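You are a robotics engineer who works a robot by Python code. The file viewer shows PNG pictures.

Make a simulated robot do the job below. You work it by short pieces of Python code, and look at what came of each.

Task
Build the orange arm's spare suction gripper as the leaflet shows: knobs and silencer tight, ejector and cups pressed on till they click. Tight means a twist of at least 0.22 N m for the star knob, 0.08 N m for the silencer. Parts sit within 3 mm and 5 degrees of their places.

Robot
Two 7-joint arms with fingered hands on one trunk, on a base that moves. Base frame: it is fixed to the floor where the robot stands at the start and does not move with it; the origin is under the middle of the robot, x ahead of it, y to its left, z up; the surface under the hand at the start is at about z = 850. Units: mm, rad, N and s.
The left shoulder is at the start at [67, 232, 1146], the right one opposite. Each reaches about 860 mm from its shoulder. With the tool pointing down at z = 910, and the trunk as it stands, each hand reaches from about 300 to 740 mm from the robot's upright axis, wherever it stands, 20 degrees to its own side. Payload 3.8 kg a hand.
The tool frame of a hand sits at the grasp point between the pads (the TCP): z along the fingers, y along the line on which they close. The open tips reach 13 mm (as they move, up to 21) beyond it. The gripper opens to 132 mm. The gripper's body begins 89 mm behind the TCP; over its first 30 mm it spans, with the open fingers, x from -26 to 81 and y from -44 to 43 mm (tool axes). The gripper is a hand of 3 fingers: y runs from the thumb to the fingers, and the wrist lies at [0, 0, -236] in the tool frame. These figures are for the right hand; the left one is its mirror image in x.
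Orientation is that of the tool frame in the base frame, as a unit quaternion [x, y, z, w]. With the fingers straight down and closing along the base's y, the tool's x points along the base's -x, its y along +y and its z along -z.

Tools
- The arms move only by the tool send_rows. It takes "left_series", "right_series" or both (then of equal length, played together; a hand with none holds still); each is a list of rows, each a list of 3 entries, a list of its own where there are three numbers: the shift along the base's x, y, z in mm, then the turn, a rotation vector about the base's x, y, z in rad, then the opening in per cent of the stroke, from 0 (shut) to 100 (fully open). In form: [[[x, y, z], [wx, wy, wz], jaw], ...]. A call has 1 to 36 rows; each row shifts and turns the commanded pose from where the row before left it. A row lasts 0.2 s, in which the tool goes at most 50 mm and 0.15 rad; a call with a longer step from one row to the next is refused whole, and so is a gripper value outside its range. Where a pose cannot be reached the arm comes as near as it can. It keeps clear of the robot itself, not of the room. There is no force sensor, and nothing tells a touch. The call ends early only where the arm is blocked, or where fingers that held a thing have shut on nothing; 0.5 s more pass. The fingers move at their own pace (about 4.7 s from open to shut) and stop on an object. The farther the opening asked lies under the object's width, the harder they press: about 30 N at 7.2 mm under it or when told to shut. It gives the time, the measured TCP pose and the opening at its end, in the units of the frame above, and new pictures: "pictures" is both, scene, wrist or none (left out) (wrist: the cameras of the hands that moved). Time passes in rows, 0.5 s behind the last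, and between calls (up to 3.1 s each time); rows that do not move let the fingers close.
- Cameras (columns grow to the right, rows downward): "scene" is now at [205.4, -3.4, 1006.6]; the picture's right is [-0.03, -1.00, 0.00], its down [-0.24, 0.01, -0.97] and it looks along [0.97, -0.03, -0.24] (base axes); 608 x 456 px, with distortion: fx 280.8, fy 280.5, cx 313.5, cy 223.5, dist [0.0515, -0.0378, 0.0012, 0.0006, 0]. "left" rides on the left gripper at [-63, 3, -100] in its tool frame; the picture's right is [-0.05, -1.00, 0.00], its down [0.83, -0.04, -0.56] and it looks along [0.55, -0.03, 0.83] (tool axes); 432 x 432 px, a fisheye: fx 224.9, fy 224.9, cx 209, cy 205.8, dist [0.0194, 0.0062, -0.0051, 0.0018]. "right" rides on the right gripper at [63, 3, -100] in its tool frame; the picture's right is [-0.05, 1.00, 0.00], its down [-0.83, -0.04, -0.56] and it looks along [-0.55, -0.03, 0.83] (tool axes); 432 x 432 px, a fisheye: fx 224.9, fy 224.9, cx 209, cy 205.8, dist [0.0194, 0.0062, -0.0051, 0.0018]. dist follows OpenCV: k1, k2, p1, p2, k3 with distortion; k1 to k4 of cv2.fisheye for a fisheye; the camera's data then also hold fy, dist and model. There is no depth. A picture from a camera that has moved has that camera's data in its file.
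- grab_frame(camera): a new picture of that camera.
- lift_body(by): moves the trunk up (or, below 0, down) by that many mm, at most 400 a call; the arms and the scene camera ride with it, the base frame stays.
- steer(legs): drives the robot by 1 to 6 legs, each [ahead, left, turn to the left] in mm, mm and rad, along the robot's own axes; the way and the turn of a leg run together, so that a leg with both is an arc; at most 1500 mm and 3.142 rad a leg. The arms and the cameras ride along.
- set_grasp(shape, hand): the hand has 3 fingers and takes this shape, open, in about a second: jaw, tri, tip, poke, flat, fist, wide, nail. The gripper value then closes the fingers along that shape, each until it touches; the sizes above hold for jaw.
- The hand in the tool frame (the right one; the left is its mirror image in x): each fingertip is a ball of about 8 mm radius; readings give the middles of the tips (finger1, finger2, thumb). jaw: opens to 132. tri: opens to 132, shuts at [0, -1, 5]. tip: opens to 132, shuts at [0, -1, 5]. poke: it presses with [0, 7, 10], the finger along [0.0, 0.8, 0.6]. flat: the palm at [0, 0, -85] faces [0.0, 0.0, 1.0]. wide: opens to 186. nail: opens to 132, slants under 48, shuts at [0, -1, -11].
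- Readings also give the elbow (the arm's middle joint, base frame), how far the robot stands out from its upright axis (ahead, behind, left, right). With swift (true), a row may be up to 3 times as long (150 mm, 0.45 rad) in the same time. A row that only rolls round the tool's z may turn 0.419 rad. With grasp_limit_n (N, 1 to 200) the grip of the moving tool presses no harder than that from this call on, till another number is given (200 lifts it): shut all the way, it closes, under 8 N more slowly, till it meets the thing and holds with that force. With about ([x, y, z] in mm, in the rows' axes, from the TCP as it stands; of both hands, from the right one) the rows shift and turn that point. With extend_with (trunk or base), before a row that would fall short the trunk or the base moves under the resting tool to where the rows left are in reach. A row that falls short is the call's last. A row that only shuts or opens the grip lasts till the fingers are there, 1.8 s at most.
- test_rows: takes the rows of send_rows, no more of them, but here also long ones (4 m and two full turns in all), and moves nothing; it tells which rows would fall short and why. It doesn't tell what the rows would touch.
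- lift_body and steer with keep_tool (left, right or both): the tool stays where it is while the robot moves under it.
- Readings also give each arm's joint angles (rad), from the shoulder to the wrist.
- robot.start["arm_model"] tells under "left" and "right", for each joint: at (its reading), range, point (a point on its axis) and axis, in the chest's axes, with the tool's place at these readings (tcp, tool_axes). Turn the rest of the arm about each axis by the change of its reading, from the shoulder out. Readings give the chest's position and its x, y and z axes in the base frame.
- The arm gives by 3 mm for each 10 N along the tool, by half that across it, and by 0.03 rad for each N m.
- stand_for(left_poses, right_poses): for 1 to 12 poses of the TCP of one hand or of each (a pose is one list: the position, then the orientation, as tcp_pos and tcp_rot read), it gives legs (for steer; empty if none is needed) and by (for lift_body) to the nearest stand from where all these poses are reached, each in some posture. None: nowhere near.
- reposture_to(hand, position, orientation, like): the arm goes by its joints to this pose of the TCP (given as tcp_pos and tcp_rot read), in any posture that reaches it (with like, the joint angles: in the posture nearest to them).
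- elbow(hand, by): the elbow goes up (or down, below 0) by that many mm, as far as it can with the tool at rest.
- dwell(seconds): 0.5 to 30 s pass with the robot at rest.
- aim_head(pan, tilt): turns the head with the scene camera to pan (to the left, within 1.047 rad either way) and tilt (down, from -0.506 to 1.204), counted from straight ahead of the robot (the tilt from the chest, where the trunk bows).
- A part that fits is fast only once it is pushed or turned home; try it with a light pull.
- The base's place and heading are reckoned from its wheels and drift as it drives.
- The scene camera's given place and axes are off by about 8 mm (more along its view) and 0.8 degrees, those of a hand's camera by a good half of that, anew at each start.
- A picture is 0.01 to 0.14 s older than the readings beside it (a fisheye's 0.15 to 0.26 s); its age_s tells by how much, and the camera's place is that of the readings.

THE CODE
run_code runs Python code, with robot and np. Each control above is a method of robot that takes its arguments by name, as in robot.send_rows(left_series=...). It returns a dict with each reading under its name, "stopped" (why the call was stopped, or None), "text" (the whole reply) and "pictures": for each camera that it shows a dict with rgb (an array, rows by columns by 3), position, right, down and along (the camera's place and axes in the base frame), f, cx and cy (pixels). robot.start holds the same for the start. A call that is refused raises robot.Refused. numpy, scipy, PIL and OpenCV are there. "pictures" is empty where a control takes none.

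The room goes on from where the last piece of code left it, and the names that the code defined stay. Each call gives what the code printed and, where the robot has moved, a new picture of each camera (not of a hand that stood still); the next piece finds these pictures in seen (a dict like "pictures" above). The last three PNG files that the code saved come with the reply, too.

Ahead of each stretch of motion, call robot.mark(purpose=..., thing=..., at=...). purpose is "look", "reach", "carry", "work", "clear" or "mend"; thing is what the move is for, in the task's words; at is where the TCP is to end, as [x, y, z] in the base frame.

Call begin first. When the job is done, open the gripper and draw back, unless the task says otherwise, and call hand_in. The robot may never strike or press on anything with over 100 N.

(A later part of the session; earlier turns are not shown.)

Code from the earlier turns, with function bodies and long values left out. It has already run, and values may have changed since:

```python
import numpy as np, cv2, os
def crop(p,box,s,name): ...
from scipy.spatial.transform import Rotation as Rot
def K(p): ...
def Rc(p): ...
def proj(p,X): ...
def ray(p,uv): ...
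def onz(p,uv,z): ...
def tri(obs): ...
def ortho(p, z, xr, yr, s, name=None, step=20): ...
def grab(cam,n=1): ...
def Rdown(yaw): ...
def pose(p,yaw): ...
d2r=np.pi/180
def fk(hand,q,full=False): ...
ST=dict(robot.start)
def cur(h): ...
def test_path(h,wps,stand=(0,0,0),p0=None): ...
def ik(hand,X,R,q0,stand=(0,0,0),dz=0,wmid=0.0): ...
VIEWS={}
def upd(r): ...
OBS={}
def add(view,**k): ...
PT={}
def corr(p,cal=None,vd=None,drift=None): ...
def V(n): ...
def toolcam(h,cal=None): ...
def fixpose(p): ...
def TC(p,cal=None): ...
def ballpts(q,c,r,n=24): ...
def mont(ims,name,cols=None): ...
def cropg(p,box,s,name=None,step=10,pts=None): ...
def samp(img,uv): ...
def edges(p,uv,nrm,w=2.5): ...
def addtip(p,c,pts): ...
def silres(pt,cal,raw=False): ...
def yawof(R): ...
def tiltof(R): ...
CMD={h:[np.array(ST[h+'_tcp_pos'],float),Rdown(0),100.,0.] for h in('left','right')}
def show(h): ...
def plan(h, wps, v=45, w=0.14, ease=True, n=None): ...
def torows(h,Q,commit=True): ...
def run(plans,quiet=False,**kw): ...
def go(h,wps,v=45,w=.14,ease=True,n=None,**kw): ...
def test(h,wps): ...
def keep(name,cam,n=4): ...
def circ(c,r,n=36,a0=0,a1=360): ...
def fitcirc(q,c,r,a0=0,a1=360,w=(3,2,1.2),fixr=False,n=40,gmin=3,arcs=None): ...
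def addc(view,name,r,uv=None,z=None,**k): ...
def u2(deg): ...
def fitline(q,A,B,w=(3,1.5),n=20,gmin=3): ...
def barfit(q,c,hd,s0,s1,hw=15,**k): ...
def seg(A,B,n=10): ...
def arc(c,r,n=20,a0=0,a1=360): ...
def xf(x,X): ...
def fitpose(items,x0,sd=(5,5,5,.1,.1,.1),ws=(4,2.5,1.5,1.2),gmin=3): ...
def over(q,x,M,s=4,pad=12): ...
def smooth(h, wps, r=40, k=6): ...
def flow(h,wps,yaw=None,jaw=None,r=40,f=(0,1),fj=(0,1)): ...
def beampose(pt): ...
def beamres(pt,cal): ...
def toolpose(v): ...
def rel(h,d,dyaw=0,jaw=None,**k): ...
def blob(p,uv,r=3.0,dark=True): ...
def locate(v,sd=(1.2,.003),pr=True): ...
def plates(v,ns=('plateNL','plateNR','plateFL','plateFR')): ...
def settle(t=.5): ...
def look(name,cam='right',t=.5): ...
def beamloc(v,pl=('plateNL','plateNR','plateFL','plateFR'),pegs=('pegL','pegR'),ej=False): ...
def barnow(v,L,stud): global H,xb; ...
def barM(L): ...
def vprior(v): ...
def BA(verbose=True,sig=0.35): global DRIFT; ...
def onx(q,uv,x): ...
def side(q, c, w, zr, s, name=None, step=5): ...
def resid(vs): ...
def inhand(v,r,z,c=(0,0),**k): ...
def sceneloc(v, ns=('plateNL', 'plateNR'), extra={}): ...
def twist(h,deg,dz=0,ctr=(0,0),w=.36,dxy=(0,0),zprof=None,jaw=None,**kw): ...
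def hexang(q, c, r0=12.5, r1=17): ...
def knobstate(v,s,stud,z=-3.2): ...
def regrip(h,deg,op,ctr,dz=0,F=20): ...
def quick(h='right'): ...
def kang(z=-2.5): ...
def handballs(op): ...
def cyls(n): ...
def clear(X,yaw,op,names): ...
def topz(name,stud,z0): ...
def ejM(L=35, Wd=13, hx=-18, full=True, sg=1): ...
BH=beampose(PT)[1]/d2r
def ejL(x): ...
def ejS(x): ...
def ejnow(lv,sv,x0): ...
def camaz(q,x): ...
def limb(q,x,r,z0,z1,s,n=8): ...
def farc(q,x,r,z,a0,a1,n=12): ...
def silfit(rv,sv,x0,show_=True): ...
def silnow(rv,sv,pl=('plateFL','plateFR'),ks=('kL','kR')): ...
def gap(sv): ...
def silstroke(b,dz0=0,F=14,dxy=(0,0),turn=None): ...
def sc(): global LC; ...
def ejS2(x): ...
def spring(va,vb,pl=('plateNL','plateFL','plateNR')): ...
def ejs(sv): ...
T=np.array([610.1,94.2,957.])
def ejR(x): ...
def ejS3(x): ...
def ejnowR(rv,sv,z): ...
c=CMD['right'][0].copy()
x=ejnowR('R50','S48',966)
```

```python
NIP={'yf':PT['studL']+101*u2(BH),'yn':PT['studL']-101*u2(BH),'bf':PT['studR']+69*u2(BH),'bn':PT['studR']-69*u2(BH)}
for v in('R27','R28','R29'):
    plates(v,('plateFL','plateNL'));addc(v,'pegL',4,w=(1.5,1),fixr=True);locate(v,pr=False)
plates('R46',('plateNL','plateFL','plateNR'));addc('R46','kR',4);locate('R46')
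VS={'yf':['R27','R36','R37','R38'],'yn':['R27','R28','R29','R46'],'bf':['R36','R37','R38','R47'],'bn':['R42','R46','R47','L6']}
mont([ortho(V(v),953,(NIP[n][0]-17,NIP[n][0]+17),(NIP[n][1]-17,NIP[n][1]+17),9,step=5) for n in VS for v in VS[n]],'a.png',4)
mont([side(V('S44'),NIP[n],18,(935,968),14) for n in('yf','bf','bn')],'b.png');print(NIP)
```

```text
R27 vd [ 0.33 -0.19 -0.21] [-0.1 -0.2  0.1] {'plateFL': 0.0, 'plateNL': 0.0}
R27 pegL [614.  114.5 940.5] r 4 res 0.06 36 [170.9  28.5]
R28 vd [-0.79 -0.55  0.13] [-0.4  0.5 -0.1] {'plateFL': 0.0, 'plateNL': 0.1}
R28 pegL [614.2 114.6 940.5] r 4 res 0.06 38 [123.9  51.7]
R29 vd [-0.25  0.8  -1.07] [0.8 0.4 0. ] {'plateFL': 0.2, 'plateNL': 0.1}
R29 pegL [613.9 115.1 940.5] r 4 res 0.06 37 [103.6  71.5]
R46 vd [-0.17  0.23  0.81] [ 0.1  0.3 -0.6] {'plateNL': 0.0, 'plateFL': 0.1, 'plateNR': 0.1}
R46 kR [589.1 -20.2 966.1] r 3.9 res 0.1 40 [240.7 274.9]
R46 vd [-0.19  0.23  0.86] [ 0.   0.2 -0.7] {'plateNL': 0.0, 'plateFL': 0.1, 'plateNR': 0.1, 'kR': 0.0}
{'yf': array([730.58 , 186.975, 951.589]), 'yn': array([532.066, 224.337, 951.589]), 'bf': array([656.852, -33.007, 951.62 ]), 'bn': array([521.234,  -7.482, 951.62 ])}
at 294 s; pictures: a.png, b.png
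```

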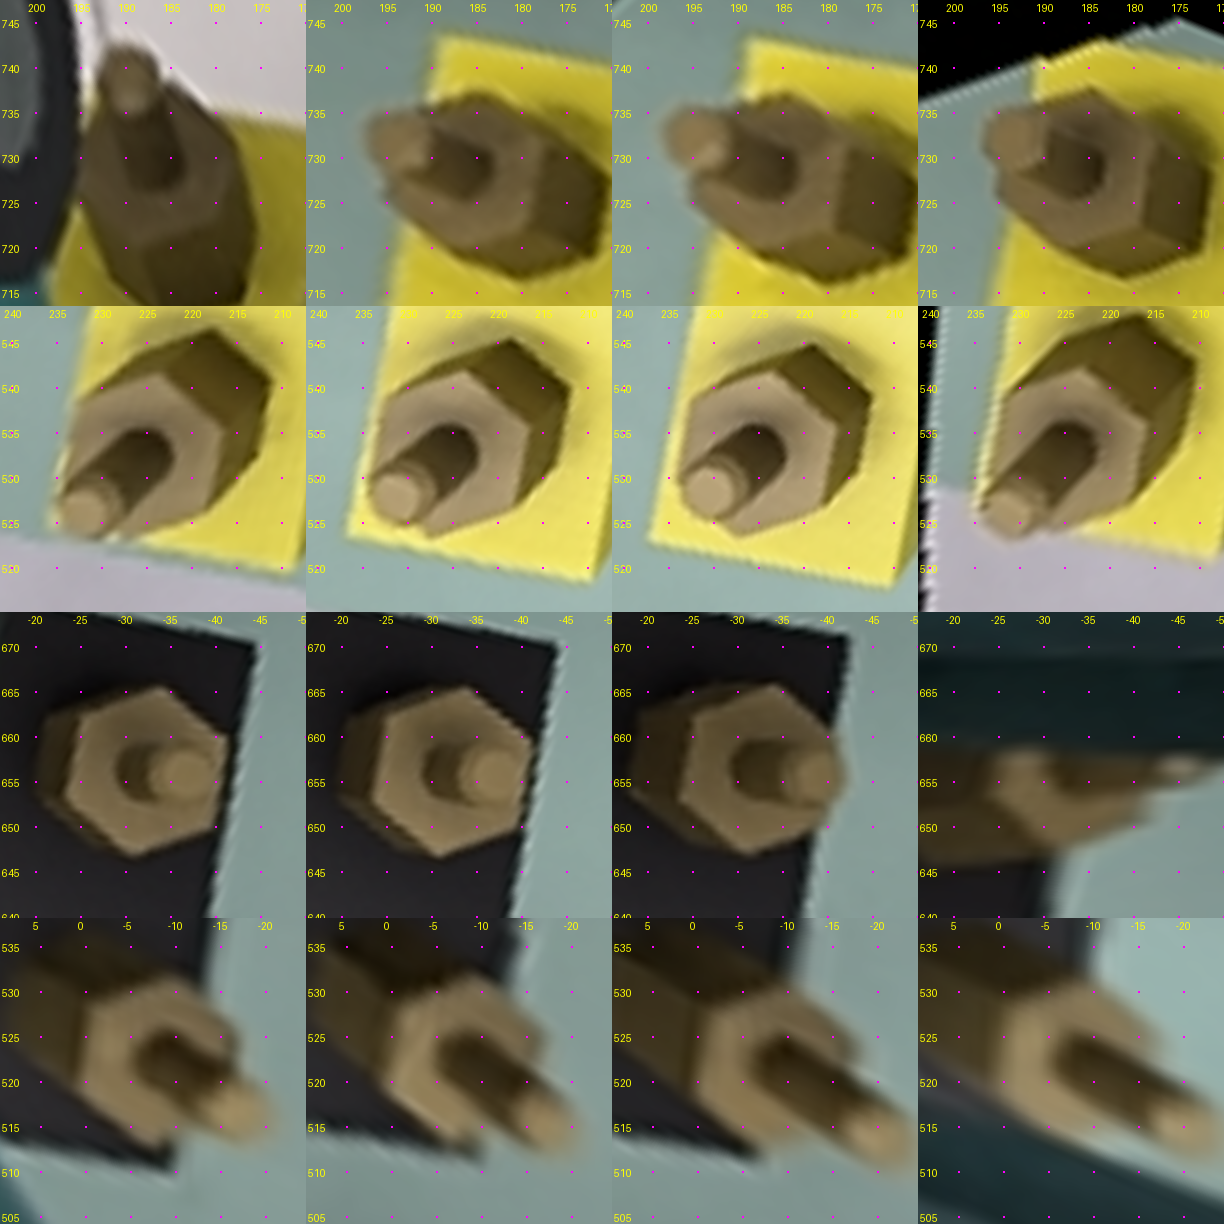

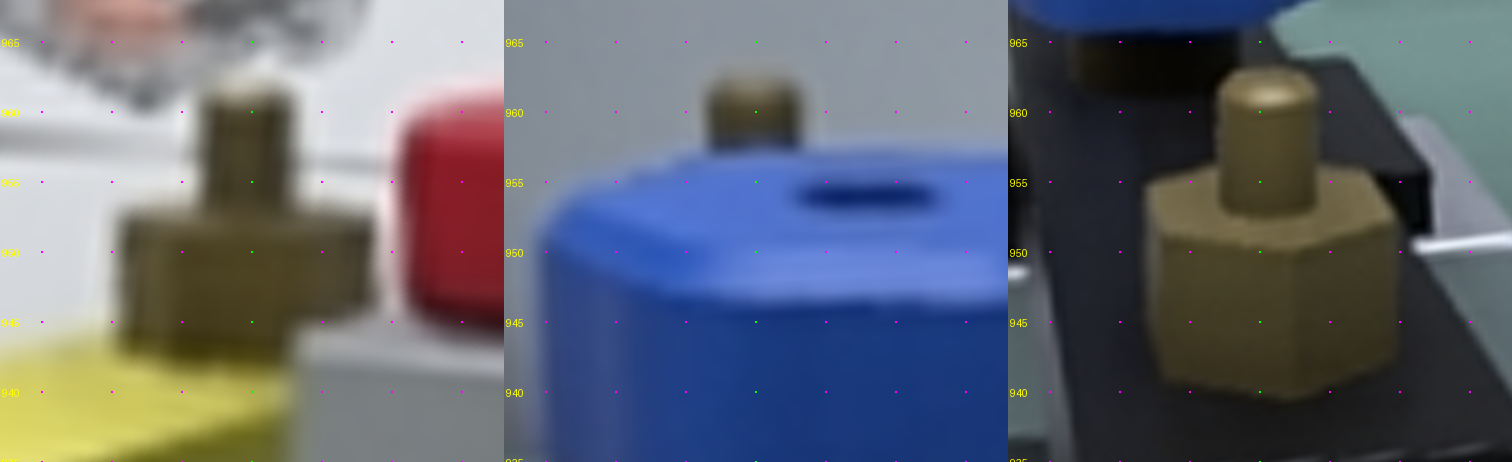

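```python
NIP={'yf':np.array([729.1,186.8,953.]),'yn':np.array([533.0,225.3,953.]),'bf':np.array([656.2,-32.6,953.]),'bn':np.array([522.2,-8.4,953.])}
c=CMD['right'][0].copy()
robot.mark(purpose='clear',thing='ejector',at=[c[0],c[1],1035])
go('right',[(None,None,42)],ease=False,quiet=True)
G=PT['red1']-Rdown(-100*d2r).apply([0,1.2,0])+[-.3,.6,0];G[2]=892.5
print(clear(G,-100,56,['blk1','red2']))
robot.mark(purpose='reach',thing='red cup',at=G.tolist())
go('right',flow('right',[c+[0,0,85],[G[0]+3,G[1]+30,1030],[G[0],G[1],965],G],yaw=-100,r=25))
R51=look('R51');keep('S49','scene');sceneloc('S49');ejs('S49')
kc,W_=inhand('R51',20,-9.3,(0,1.2))
mont([cropg(R51,(140,130,280,260),5),cropg(VIEWS['S49'],(170,130,310,270),5)],'a.png')
```

```text
{'blk1': 36.8, 'red2': 86.5}
right t 298.8 stop None pos [ 585.6 -187.9  890.9] cmd [ 585.8 -187.2  892.5] dp [-0.2 -0.7 -1.6] drot(mrad) [0.  0.  0.4] yaw -100.0 w 54.8
   tips [[12.4, 34.6, 5.5], [-12.6, 35.1, 5.3], [0.0, -36.4, 3.5]] q [2.189, 1.433, -1.922, 2.229, 1.712, -1.159, 1.316] base [188.4, 50.8, -0.003] chest [214.3, 52.6, 1122.6]
S49 7 [ 0.106  0.066  0.008 -0.001 -0.     0.   ] 0.10179479719369056
S49 label shift from seated [[0.03, 0.18, 0.03], [0.05, 0.25, 0.09]]
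R51 in hand [-0.57  0.59 -9.3 ] r 20.31 res 0.1 world [ 586.18 -188.66  900.5 ]
at 299 s; pictures: scene, right, a.png
```

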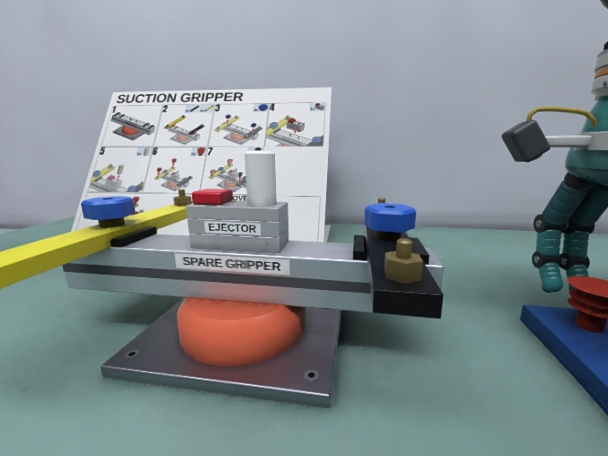

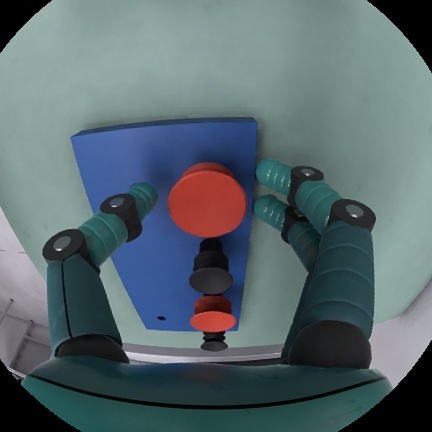

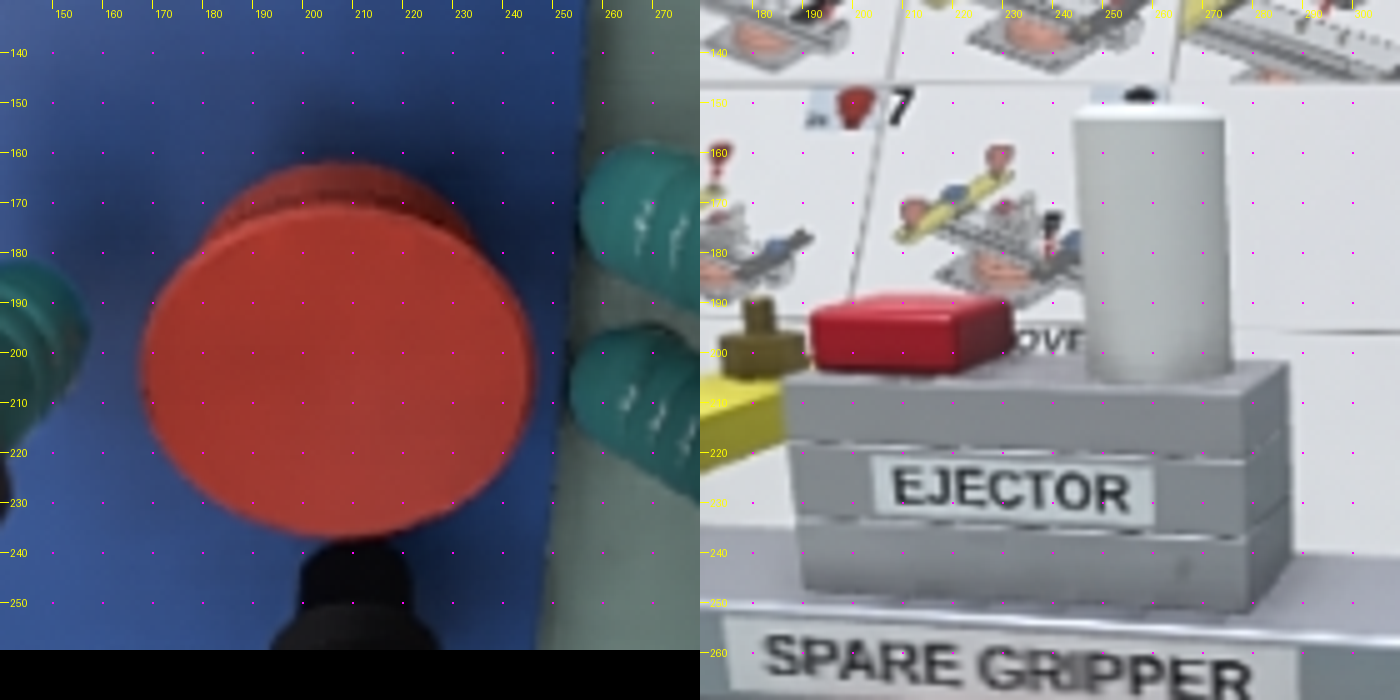

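```python
go('right',[(None,None,0)],ease=False,grasp_limit_n=22)
R52=keep('R52','right');keep('S50','scene')
robot.mark(purpose='carry',thing='red cup',at=[729,187,980])
rel('right',[0,0,25],v=12)
R53=keep('R53','right');keep('S51','scene')
mont([cropg(p,(140,130,280,260),4) for p in(R52,R53)]+[cropg(VIEWS[s],(500,210,608,340),4) for s in('S50','S51')],'a.png',2)
```

```text
right t 301.2 stop None pos [ 585.8 -188.   891.3] cmd [ 585.8 -187.2  892.5] dp [-0.  -0.8 -1.2] drot(mrad) [0.  0.  0.4] yaw -100.0 w 29.3
   tips [[11.7, 21.5, 5.4], [-11.5, 22.1, 4.4], [-0.1, -21.4, 2.4]] q [2.19, 1.435, -1.922, 2.229, 1.712, -1.161, 1.316] base [188.4, 50.8, -0.003] chest [214.4, 52.6, 1122.6]
right t 302.4 stop None pos [ 584.6 -187.5  917.9] cmd [ 585.8 -187.2  917.5] dp [-1.2 -0.3  0.4] drot(mrad) [0.  0.  0.4] yaw -100.0 w 29.1
   tips [[11.7, 21.5, 5.4], [-11.5, 22.1, 4.4], [-0.1, -21.4, 2.4]] q [2.272, 1.459, -1.927, 2.231, 1.78, -1.204, 1.29] base [188.4, 50.8, -0.003] chest [214.6, 52.7, 1122.1]
at 302 s; pictures: scene, right, a.png
```

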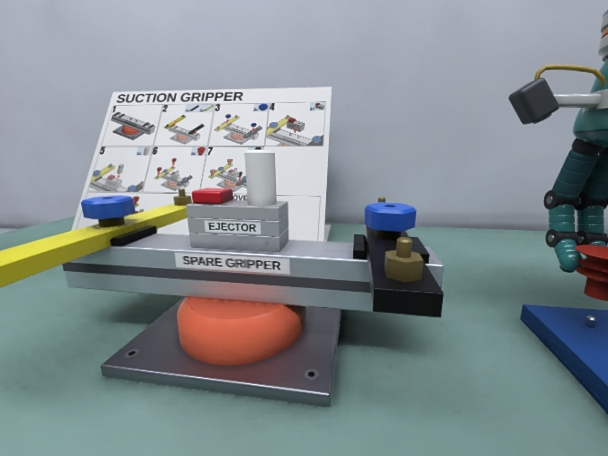

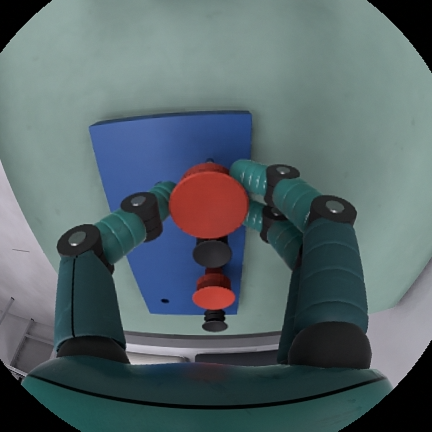

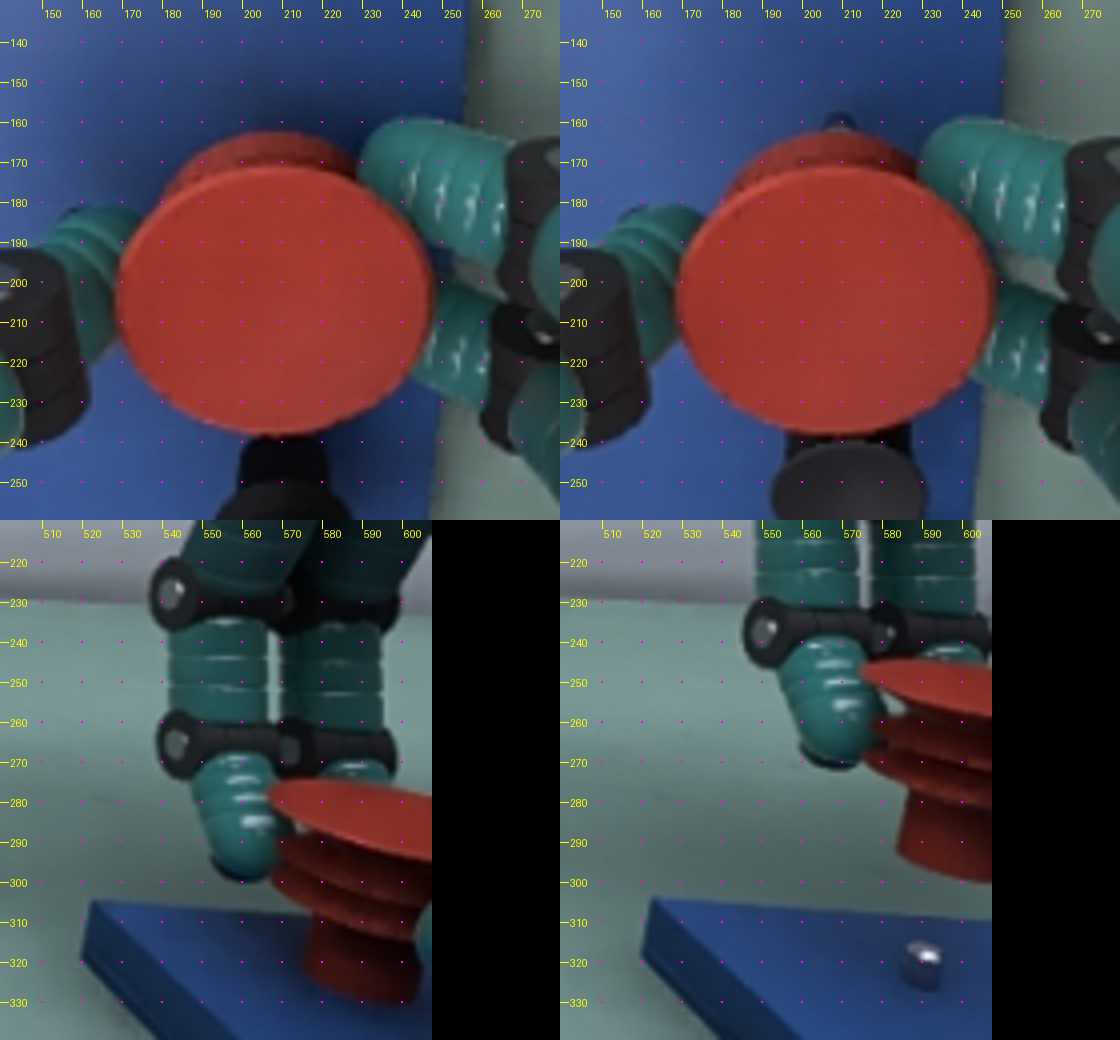

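```python
c=CMD['right'][0].copy()
T=np.r_[NIP['yf'][:2]+[-.2,.6],992.5]-Rdown(-100*d2r).apply([0,1.,0])
w=flow('right',[c+[15,15,85],[675,30,1022],T+[-5,-20,22],T],r=40);test('right',w[::4]+w[-1:]+[(T+[0,0,-25],None,None)])
go('right',w)
R54=look('R54');keep('S52','scene');sceneloc('S52');L13=keep('L13','left')
q=V('R54');cropg(q,(0,0,432,432),2.6,'a.png',step=20,pts=proj(q,list(PT.values())+list(NIP.values())))
mont([side(V('S52'),NIP['yf'],30,(940,1015),9),cropg(R54,(150,120,270,250),5.2),side(V('L13'),NIP['yf'],30,(940,1015),9)],'b.png')
```

```text
every row is in reach
right fingertips at the last pose, as now bent (base frame): [[750.0, 196.0, 963.0], [746.0, 172.0, 963.0], [706.0, 191.0, 965.0]]
right t 305.5 stop None pos [728.6 185.3 994.5] cmd [727.9 187.6 992.5] dp [ 0.7 -2.3  2. ] drot(mrad) [-2.8  0.2  0.4] yaw -100.0 w 29.1
   tips [[11.7, 21.5, 5.4], [-11.5, 22.1, 4.4], [-0.1, -21.4, 2.4]] q [2.32, 0.152, -1.676, 0.695, 2.108, -1.538, 1.148] base [188.4, 50.8, -0.003] chest [214.5, 52.7, 1122.3]
S52 7 [ 0.563 -0.063 -0.153 -0.     0.     0.   ] 0.4866507269784961
at 306 s; pictures: scene, right, a.png, b.png
```

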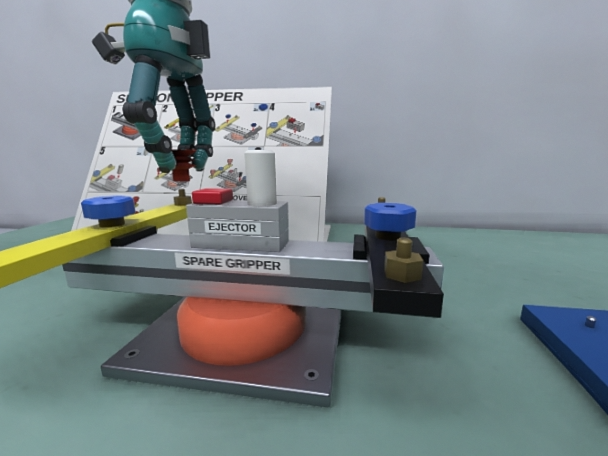

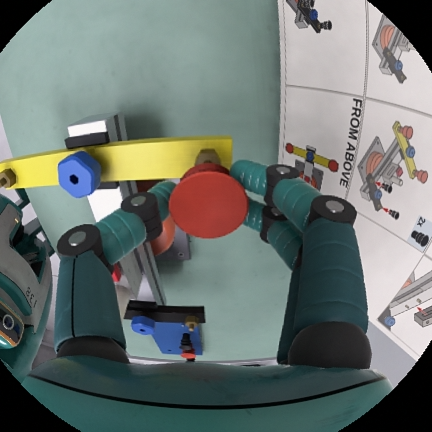

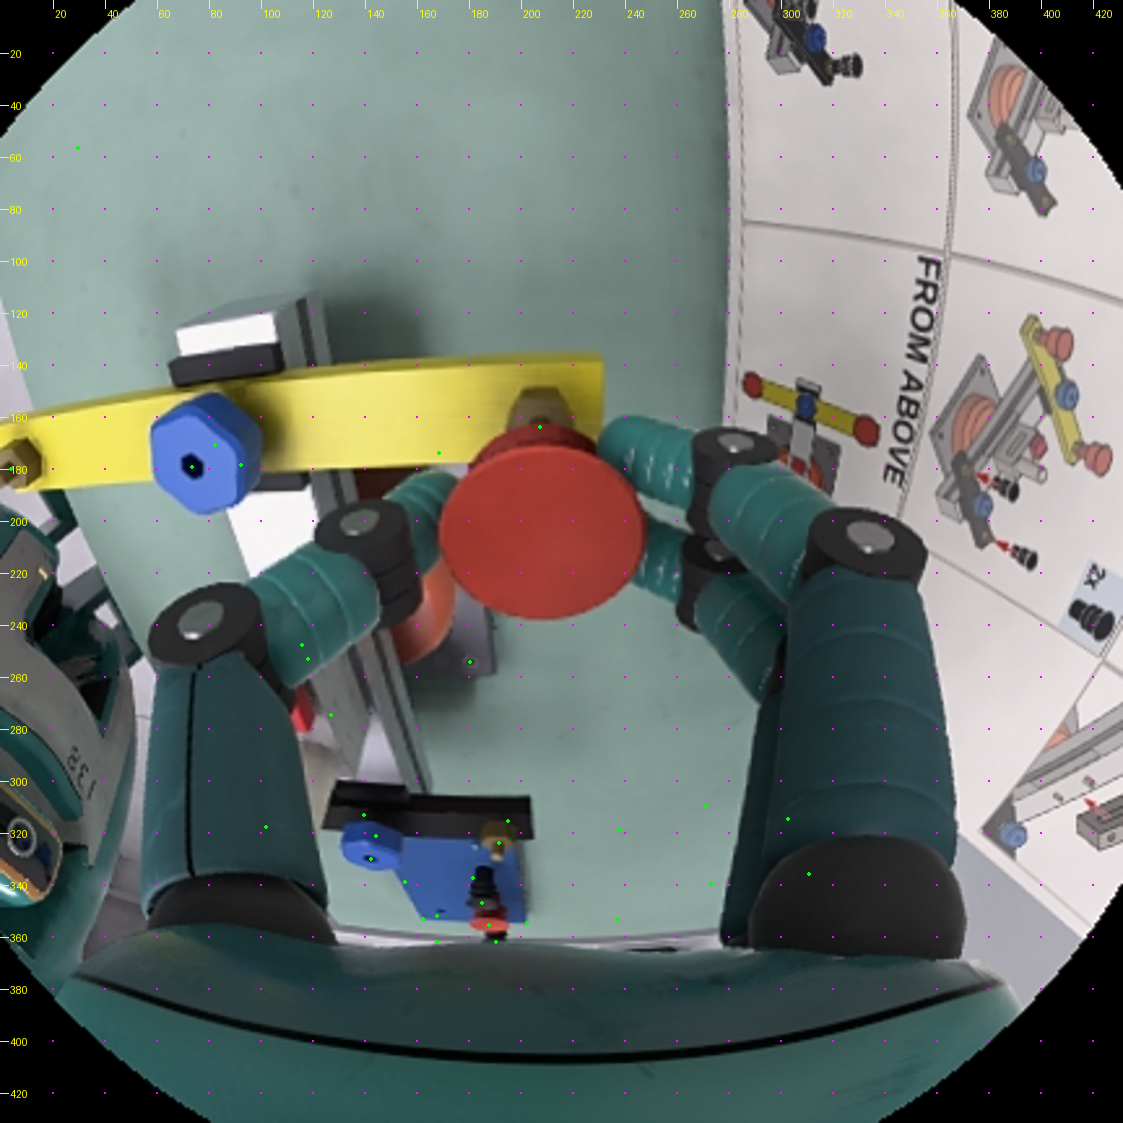

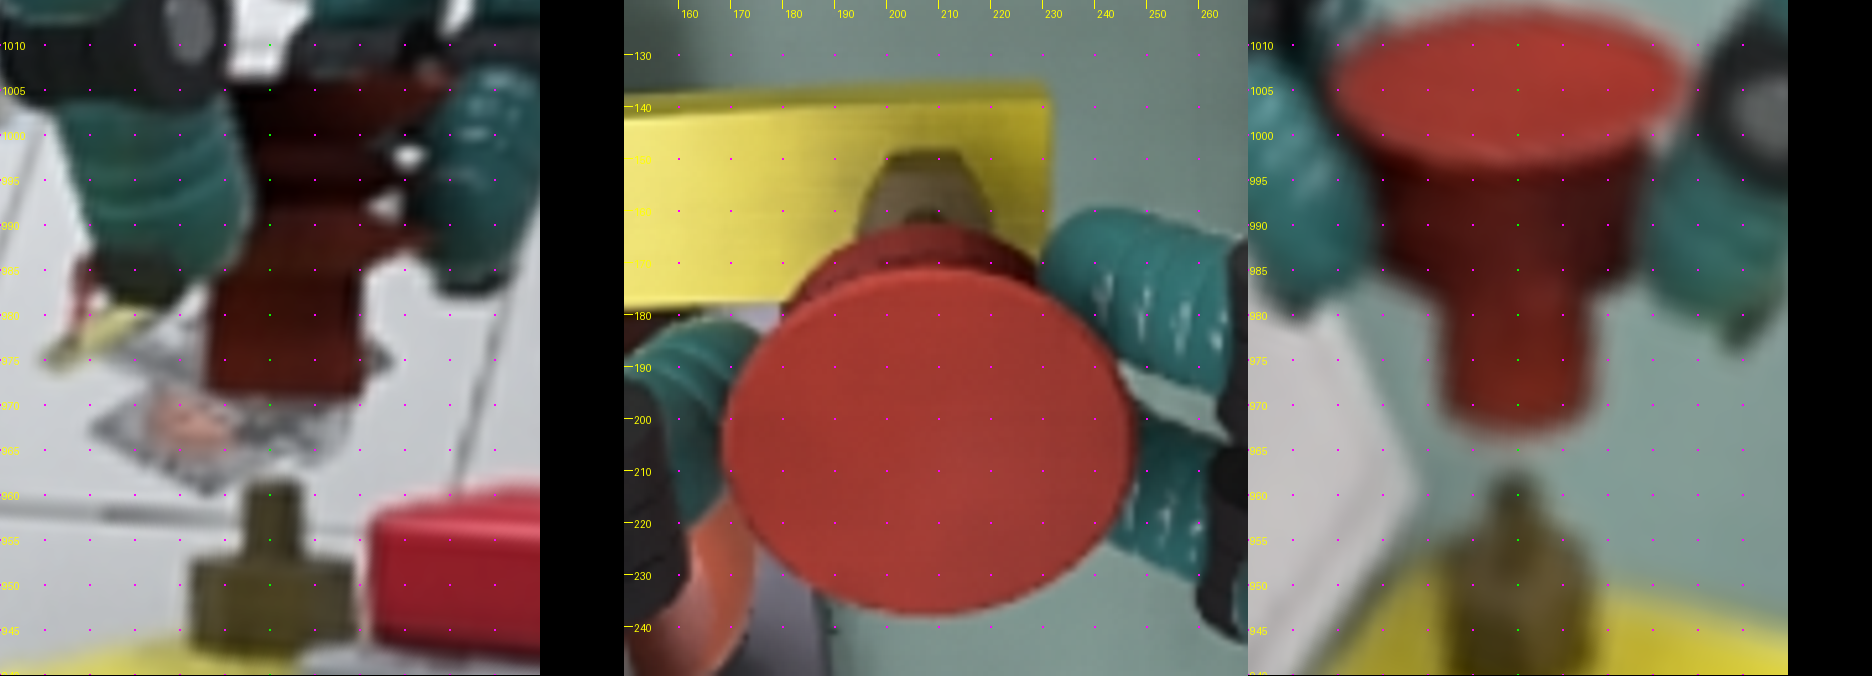

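```python
def axes2(q,c):
    d=np.r_[(np.array(c[:2])-q['position'][:2]),0];d/=np.linalg.norm(d);return d,np.array([d[1],-d[0],0])
def lat(q,c,z0,z1,r,w=3):
    d,n=axes2(q,c);a=np.arange(-r-w-2,r+w+2,.05)
    I=np.mean([samp(q['rgb'],proj(q,np.r_[c[:2],z]+a[:,None]*n)) for z in np.linspace(z0,z1,7)],0)
    D=I[20:]-I[:-20];Y=D@[.299,.587,.114];g=np.sqrt(Y**2+.15*((D-Y[:,None])**2).sum(1));am=a[10:-10];best=(0,0,0)
    for cc in np.arange(-w,w,.05):
        for rr in np.arange(r-.9,r+.6,.1):
            s=np.interp(cc-rr,am,g)*np.interp(cc+rr,am,g)
            if s>best[0]: best=(s,cc,rr)
    return round(best[1],2),round(best[2],2)
def cupoff(views,nip,zs,refs=None):
    A=[];b=[]
    for i,v in enumerate(views):
        q=V(v);s=lat(q,nip,zs+1.5,zs+6,9);p=lat(q,nip,956.5,960.5,3.5,2);h=lat(q,nip,946,951,8.8,2);print(v,'stem',s,'pin',p,'hex',h)
        A.append(axes2(q,nip)[1][:2]);b.append(s[0]-(p[0] if refs is None else refs[i]))
    o=np.linalg.lstsq(np.array(A),np.array(b),rcond=None)[0];print('stem - nipple',o);return o
o=cupoff(['S52','L13'],NIP['yf'],971)
addc('R54','kL',4);addc('R54','kR',4,w=(1.2,1),fixr=True);plates('R54',('plateFR',));resid(['R54']);kc,W_=inhand('R54',20,-11,(0,1));print(W_-NIP['yf'])
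```

```text
S52 stem (np.float64(1.65), np.float64(8.9)) pin (np.float64(0.3), np.float64(3.4)) hex (np.float64(0.15), np.float64(9.1))
L13 stem (np.float64(-0.35), np.float64(8.6)) pin (np.float64(-0.2), np.float64(2.9)) hex (np.float64(0.0), np.float64(8.5))
stem - nipple [ 0.43  -1.285]
R54 kL [631.6 205.6 966.1] r 3.85 res 0.1 40 [ 73.5 179. ]
R54 kR [588.4 -20.5 966.1] r 4 res 0.4 40 [141.9 329.9]
R54 vd [-0.29  0.09 -0.46] [4.2 2.9 1. ] {'kL': 0.1, 'kR': 0.6, 'plateFR': 6.8}
R54 [ 0.596 -2.281  1.939] [3.976 0.083 1.423]
R54 in hand [  0.02   1.22 -11.  ] r 20.16 res 0.1 world [ 729.72  185.06 1005.44]
[ 0.617 -1.741 52.438]
at 306 s; pictures: none, as the robot has not moved
```

```python
del OBS[('R54','plateFR')]
c=CMD['right'][0].copy()
go('right',[(c+[-.5,1.25,-5],None,None),(c+[-.5,1.25,-11.5],None,None)],v=3)
NV=[55]
def cupview(n,r=20,zt=-11,scene=True,t=.5):
    i=NV[0];NV[0]+=1;rv,sv,lv='R%d'%i,'S%d'%i,'L%d'%i
    look(rv,t=t);keep(lv,'left');ims=[]
    if scene: keep(sv,'scene');sceneloc(sv);ims.append(side(V(sv),NIP[n],30,(940,1015),8))
    kc,W_=inhand(rv,r,zt,(0,1));print('dp',cur('right')[0]-CMD['right'][0],'cam dp',VIEWS[rv]['given'][0]-VIEWS[rv]['position']+cur('right')[0]-CMD['right'][0],ST['right_fingertips'])
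    mont(ims+[cropg(VIEWS[rv],(150,120,270,250),4.5),side(V(lv),NIP[n],30,(940,1015),8)],'b.png');return rv,sv,lv
vs=cupview('yf');o=cupoff(vs[1:],NIP['yf'],961,refs=(.25,-.1))
```

```text
right t 307.3 stop None pos [727.3 187.5 984. ] cmd [727.4 188.8 981. ] dp [-0.1 -1.3  3. ] drot(mrad) [ 1.  -4.3 -2.4] yaw -100.0 w 29.1
   tips [[11.7, 21.5, 5.4], [-11.5, 22.1, 4.4], [-0.1, -21.4, 2.4]] q [2.306, 0.15, -1.676, 0.712, 2.096, -1.517, 1.164] base [188.4, 50.8, -0.003] chest [214.3, 52.4, 1122.4]
S55 7 [ 0.642  0.033 -0.161 -0.     0.001 -0.   ] 0.41157498579832463
R55 in hand [  0.03   1.24 -11.  ] r 20.3 res 0.13 world [728.77 187.3  994.71]
dp [ 0.185 -1.324  2.7  ] cam dp [-0.219 -1.955  3.175] [[11.7, 21.5, 5.4], [-11.5, 22.1, 4.4], [-0.1, -21.4, 2.4]]
S55 stem (np.float64(-0.15), np.float64(8.8)) pin (np.float64(0.2), np.float64(3.5)) hex (np.float64(0.2), np.float64(9.1))
L55 stem (np.float64(-0.05), np.float64(8.7)) pin (np.float64(1.55), np.float64(4.0)) hex (np.float64(0.0), np.float64(8.4))
stem - nipple [-0.133  0.378]
at 308 s; pictures: scene, right, b.png
```

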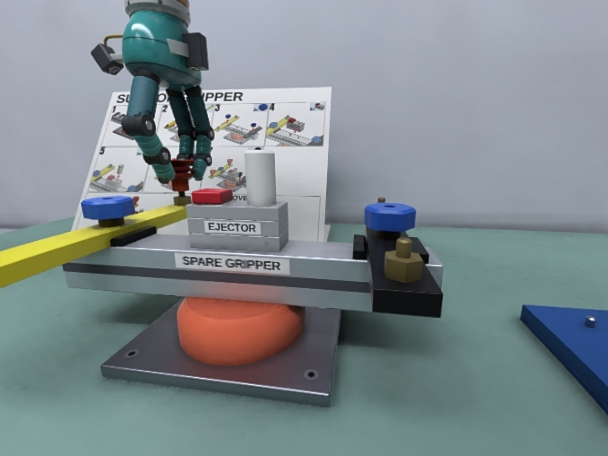

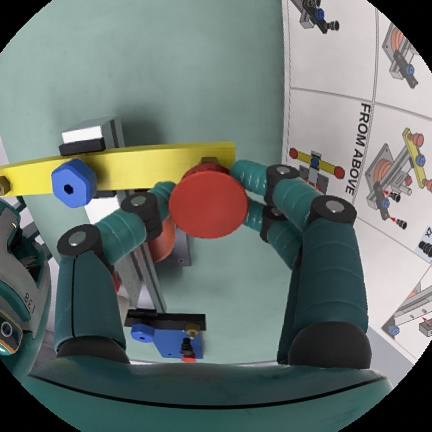

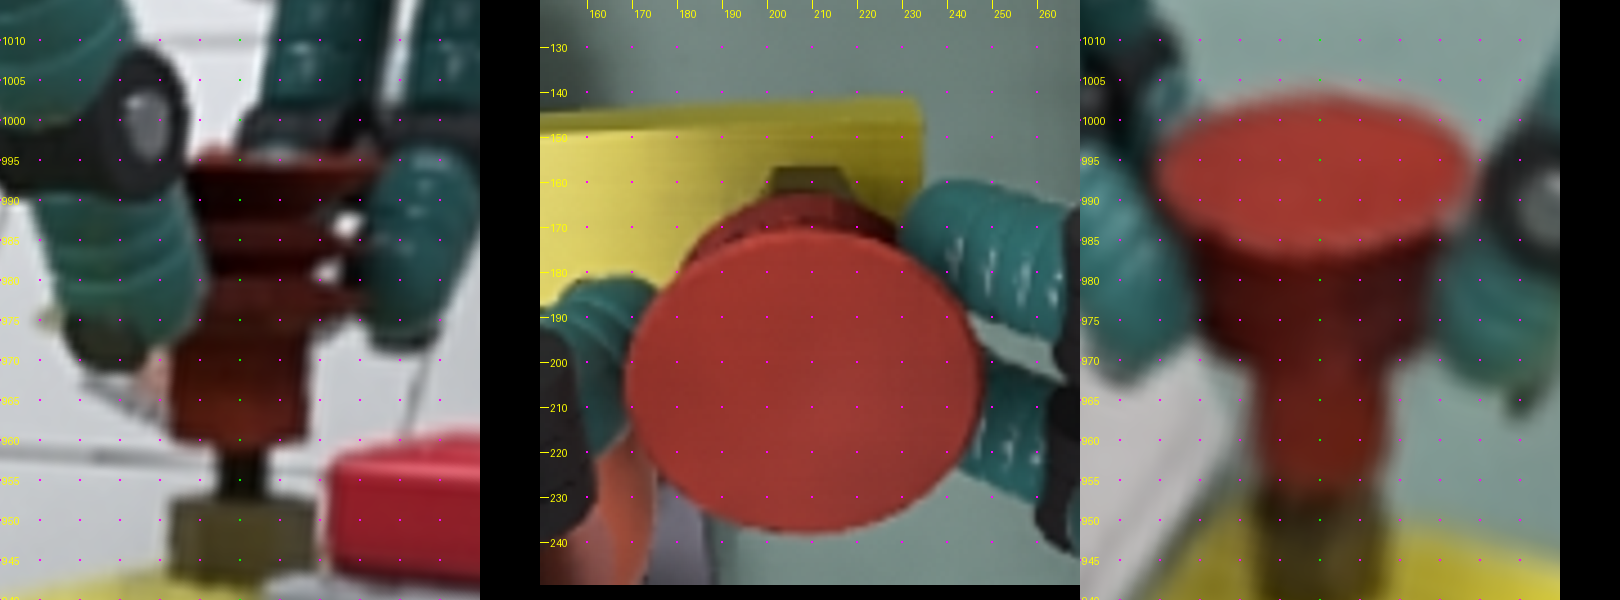

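```python
robot.mark(purpose='work',thing='red cup',at=[728,187,977])
rel('right',[0.1,-.2,-12.5],v=2.5,grasp_limit_n=28)
vs=cupview('yf')
```

```text
right t 309.4 stop None pos [728.1 187.4 975.2] cmd [727.5 188.6 968.5] dp [ 0.6 -1.2  6.7] drot(mrad) [ 2.3 -5.9 -2.4] yaw -100.0 w 29.3
   tips [[11.5, 19.8, 4.5], [-12.0, 20.3, 4.0], [-0.1, -21.4, 2.4]] q [2.311, 0.154, -1.719, 0.731, 2.129, -1.482, 1.166] base [188.4, 50.8, -0.003] chest [214.0, 52.4, 1122.3]
S56 7 [ 0.705 -0.238  0.077  0.     0.002  0.001] 0.5499049862476681
R56 in hand [ -0.88   1.07 -11.  ] r 20.45 res 0.08 world [728.93 186.32 986.2 ]
dp [ 0.585 -1.224  6.7  ] cam dp [ 0.034 -1.827  7.375] [[11.5, 19.8, 4.5], [-12.0, 20.3, 4.0], [-0.1, -21.4, 2.4]]
at 310 s; pictures: scene, right, b.png
```

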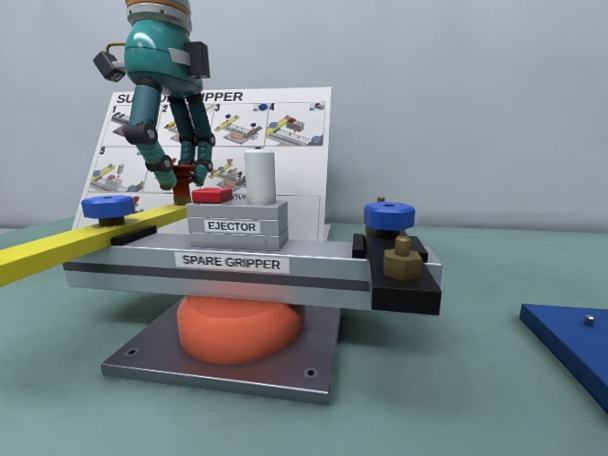

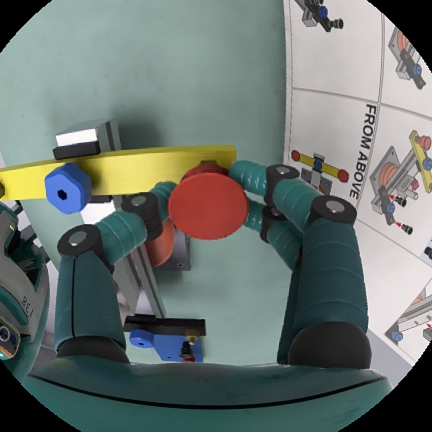

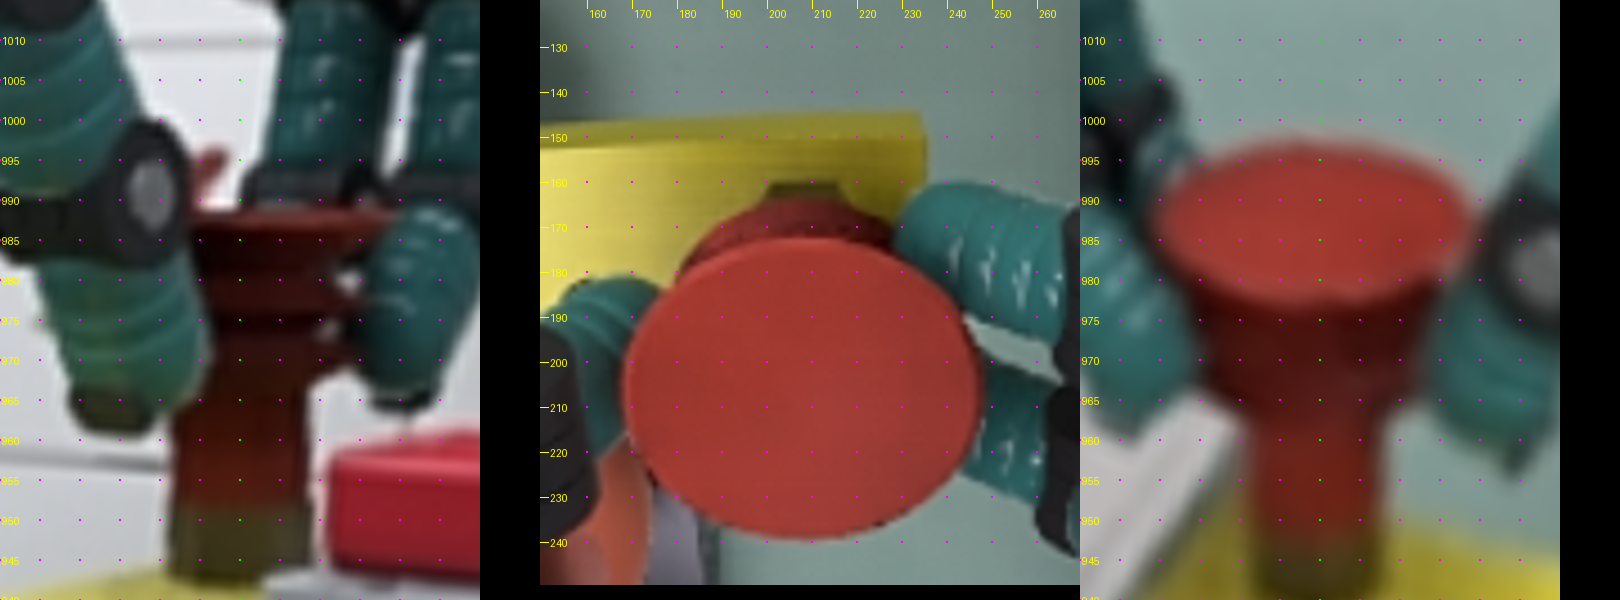

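```python
c=CMD['right'][0].copy()
Q=np.array([np.r_[c[:2],z,CMD['right'][3],0] for z in(967.3,966.8,969,972,974.5,975.8)]);run({'right':Q})
vs=cupview('yf')
```

```text
right t 311.4 stop None pos [727.9 187.  977.5] cmd [727.5 188.6 975.8] dp [ 0.4 -1.6  1.7] drot(mrad) [-1.8 -4.1 -2.4] yaw -100.0 w 29.8
   tips [[12.3, 20.9, 3.9], [-12.0, 20.3, 4.0], [-0.1, -21.4, 2.4]] q [2.313, 0.152, -1.714, 0.728, 2.126, -1.491, 1.164] base [188.4, 50.8, -0.003] chest [215.3, 51.2, 1121.3]
S57 7 [ 0.264 -0.11   0.028 -0.     0.001  0.001] 0.16392753912870717
R57 in hand [ -0.27   1.19 -11.  ] r 20.19 res 0.09 world [728.98 186.54 988.41]
dp [ 0.385 -1.624  1.6  ] cam dp [ 0.055 -2.237  0.652] [[12.3, 20.9, 3.9], [-12.0, 20.3, 4.0], [-0.1, -21.4, 2.4]]
at 312 s; pictures: scene, b.png
```

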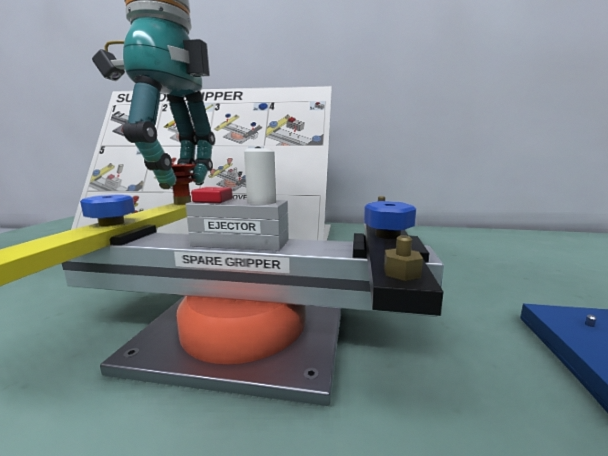

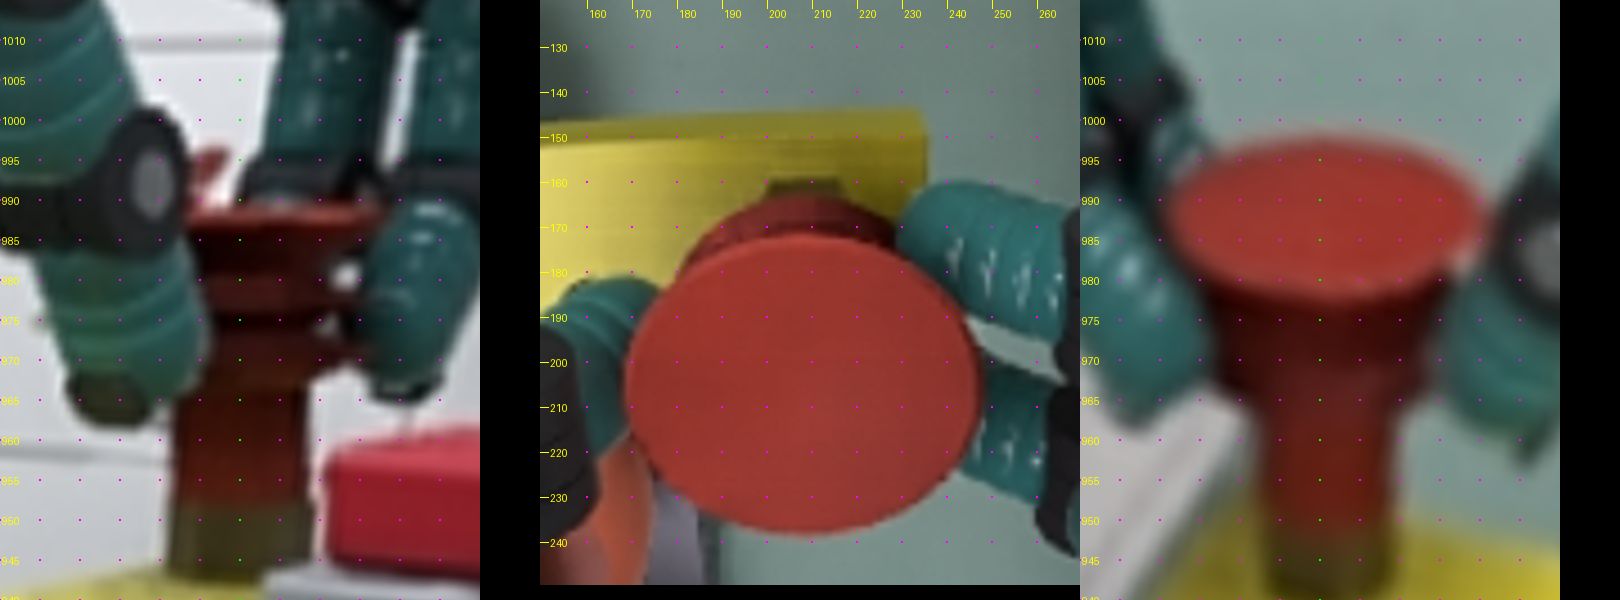

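```python
def stemz(v,n,z0=948,z1=975):
    q=V(v);d,nn=axes2(q,NIP[n]);zs=np.arange(z0,z1,.05)
    I=np.mean([samp(q['rgb'],proj(q,np.r_[NIP[n][:2],0]+a*nn-np.sqrt(81-a*a)*d+np.c_[0*zs,0*zs,zs])) for a in(-5,-3,0,3,5)],0)
    red=(I[:,0]-I[:,1])/(I.sum(1)+15);g=red[30:]-red[:-30];return round(float(zs[15+g.argmax()]),2)
rel('right',[0,0,1.1],ease=False,quiet=True)
vs=cupview('yf');z=[stemz(s,'yf') for s in('S52','S55','S56','S57',vs[1])];print(z)
assert z[-1]-z[2]<.8
c=CMD['right'][0].copy()
robot.mark(purpose='clear',thing='red cup',at=[c[0],c[1],1020])
go('right',[(None,None,42)],ease=False)
vs2=cupview('yf');print(stemz(vs2[1],'yf'))
for v in(vs[0],vs2[0]):
    addc(v,'kL',4);addc(v,'kR',4,w=(1.2,1),fixr=True);locate(v,pr=False);resid([v])
mont([side(V(s),NIP['yf'],30,(940,1015),8) for s in('S56',vs[1],vs2[1])],'a.png')
```

```text
S58 7 [ 0.422 -0.216  0.152 -0.001  0.001  0.001] 0.26524557565926443
R58 in hand [ -0.24   1.09 -11.  ] r 20.16 res 0.1 world [729.11 186.59 988.6 ]
dp [ 0.585 -1.624  0.7  ] cam dp [ 0.247 -2.152 -0.424] [[12.7, 20.2, 4.6], [-12.0, 20.3, 4.0], [-0.1, -21.4, 2.4]]
[972.15, 960.8, 953.0, 953.2, 953.1]
right t 314.3 stop None pos [727.3 188.9 977.6] cmd [727.5 188.6 976.9] dp [-0.2  0.3  0.7] drot(mrad) [-0.2 -2.8  0.4] yaw -100.0 w 55.6
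   tips [[12.1, 35.0, 4.4], [-11.8, 36.0, 5.4], [0.2, -36.3, 3.5]] q [2.313, 0.148, -1.71, 0.717, 2.128, -1.497, 1.159] base [188.4, 50.8, -0.003] chest [215.2, 51.6, 1121.5]
S59 7 [ 0.347 -0.129  0.037 -0.001  0.001  0.001] 0.1344071856831306
R59 in hand [ -0.09   1.39 -11.  ] r 19.78 res 0.1 world [728.72 188.38 988.6 ]
dp [-0.115  0.076  0.7  ] cam dp [ 0.9   -0.024  1.776] [[12.1, 35.0, 4.4], [-11.8, 36.0, 5.4], [0.2, -36.3, 3.5]]
974.2
R58 kL [630.5 205.4 966.1] r 3.97 res 0.09 40 [ 62.8 193.1]
R58 kR [587.2 -22.8 966.1] r 4 res 0.29 38 [140.8 341.7]
R58 [ 0.818 -1.523  0.083] [-0.469 -1.874  0.877]
R59 kL [631.9 206.8 966.1] r 3.92 res 0.13 40 [ 64.9 192.9]
R59 kR [589.  -18.8 966.1] r 4 res 0.11 40 [141.6 341.4]
R59 [-0.193 -0.758  1.091] [ 0.379 -2.699  1.678]
at 315 s; pictures: scene, right, b.png, a.png
```

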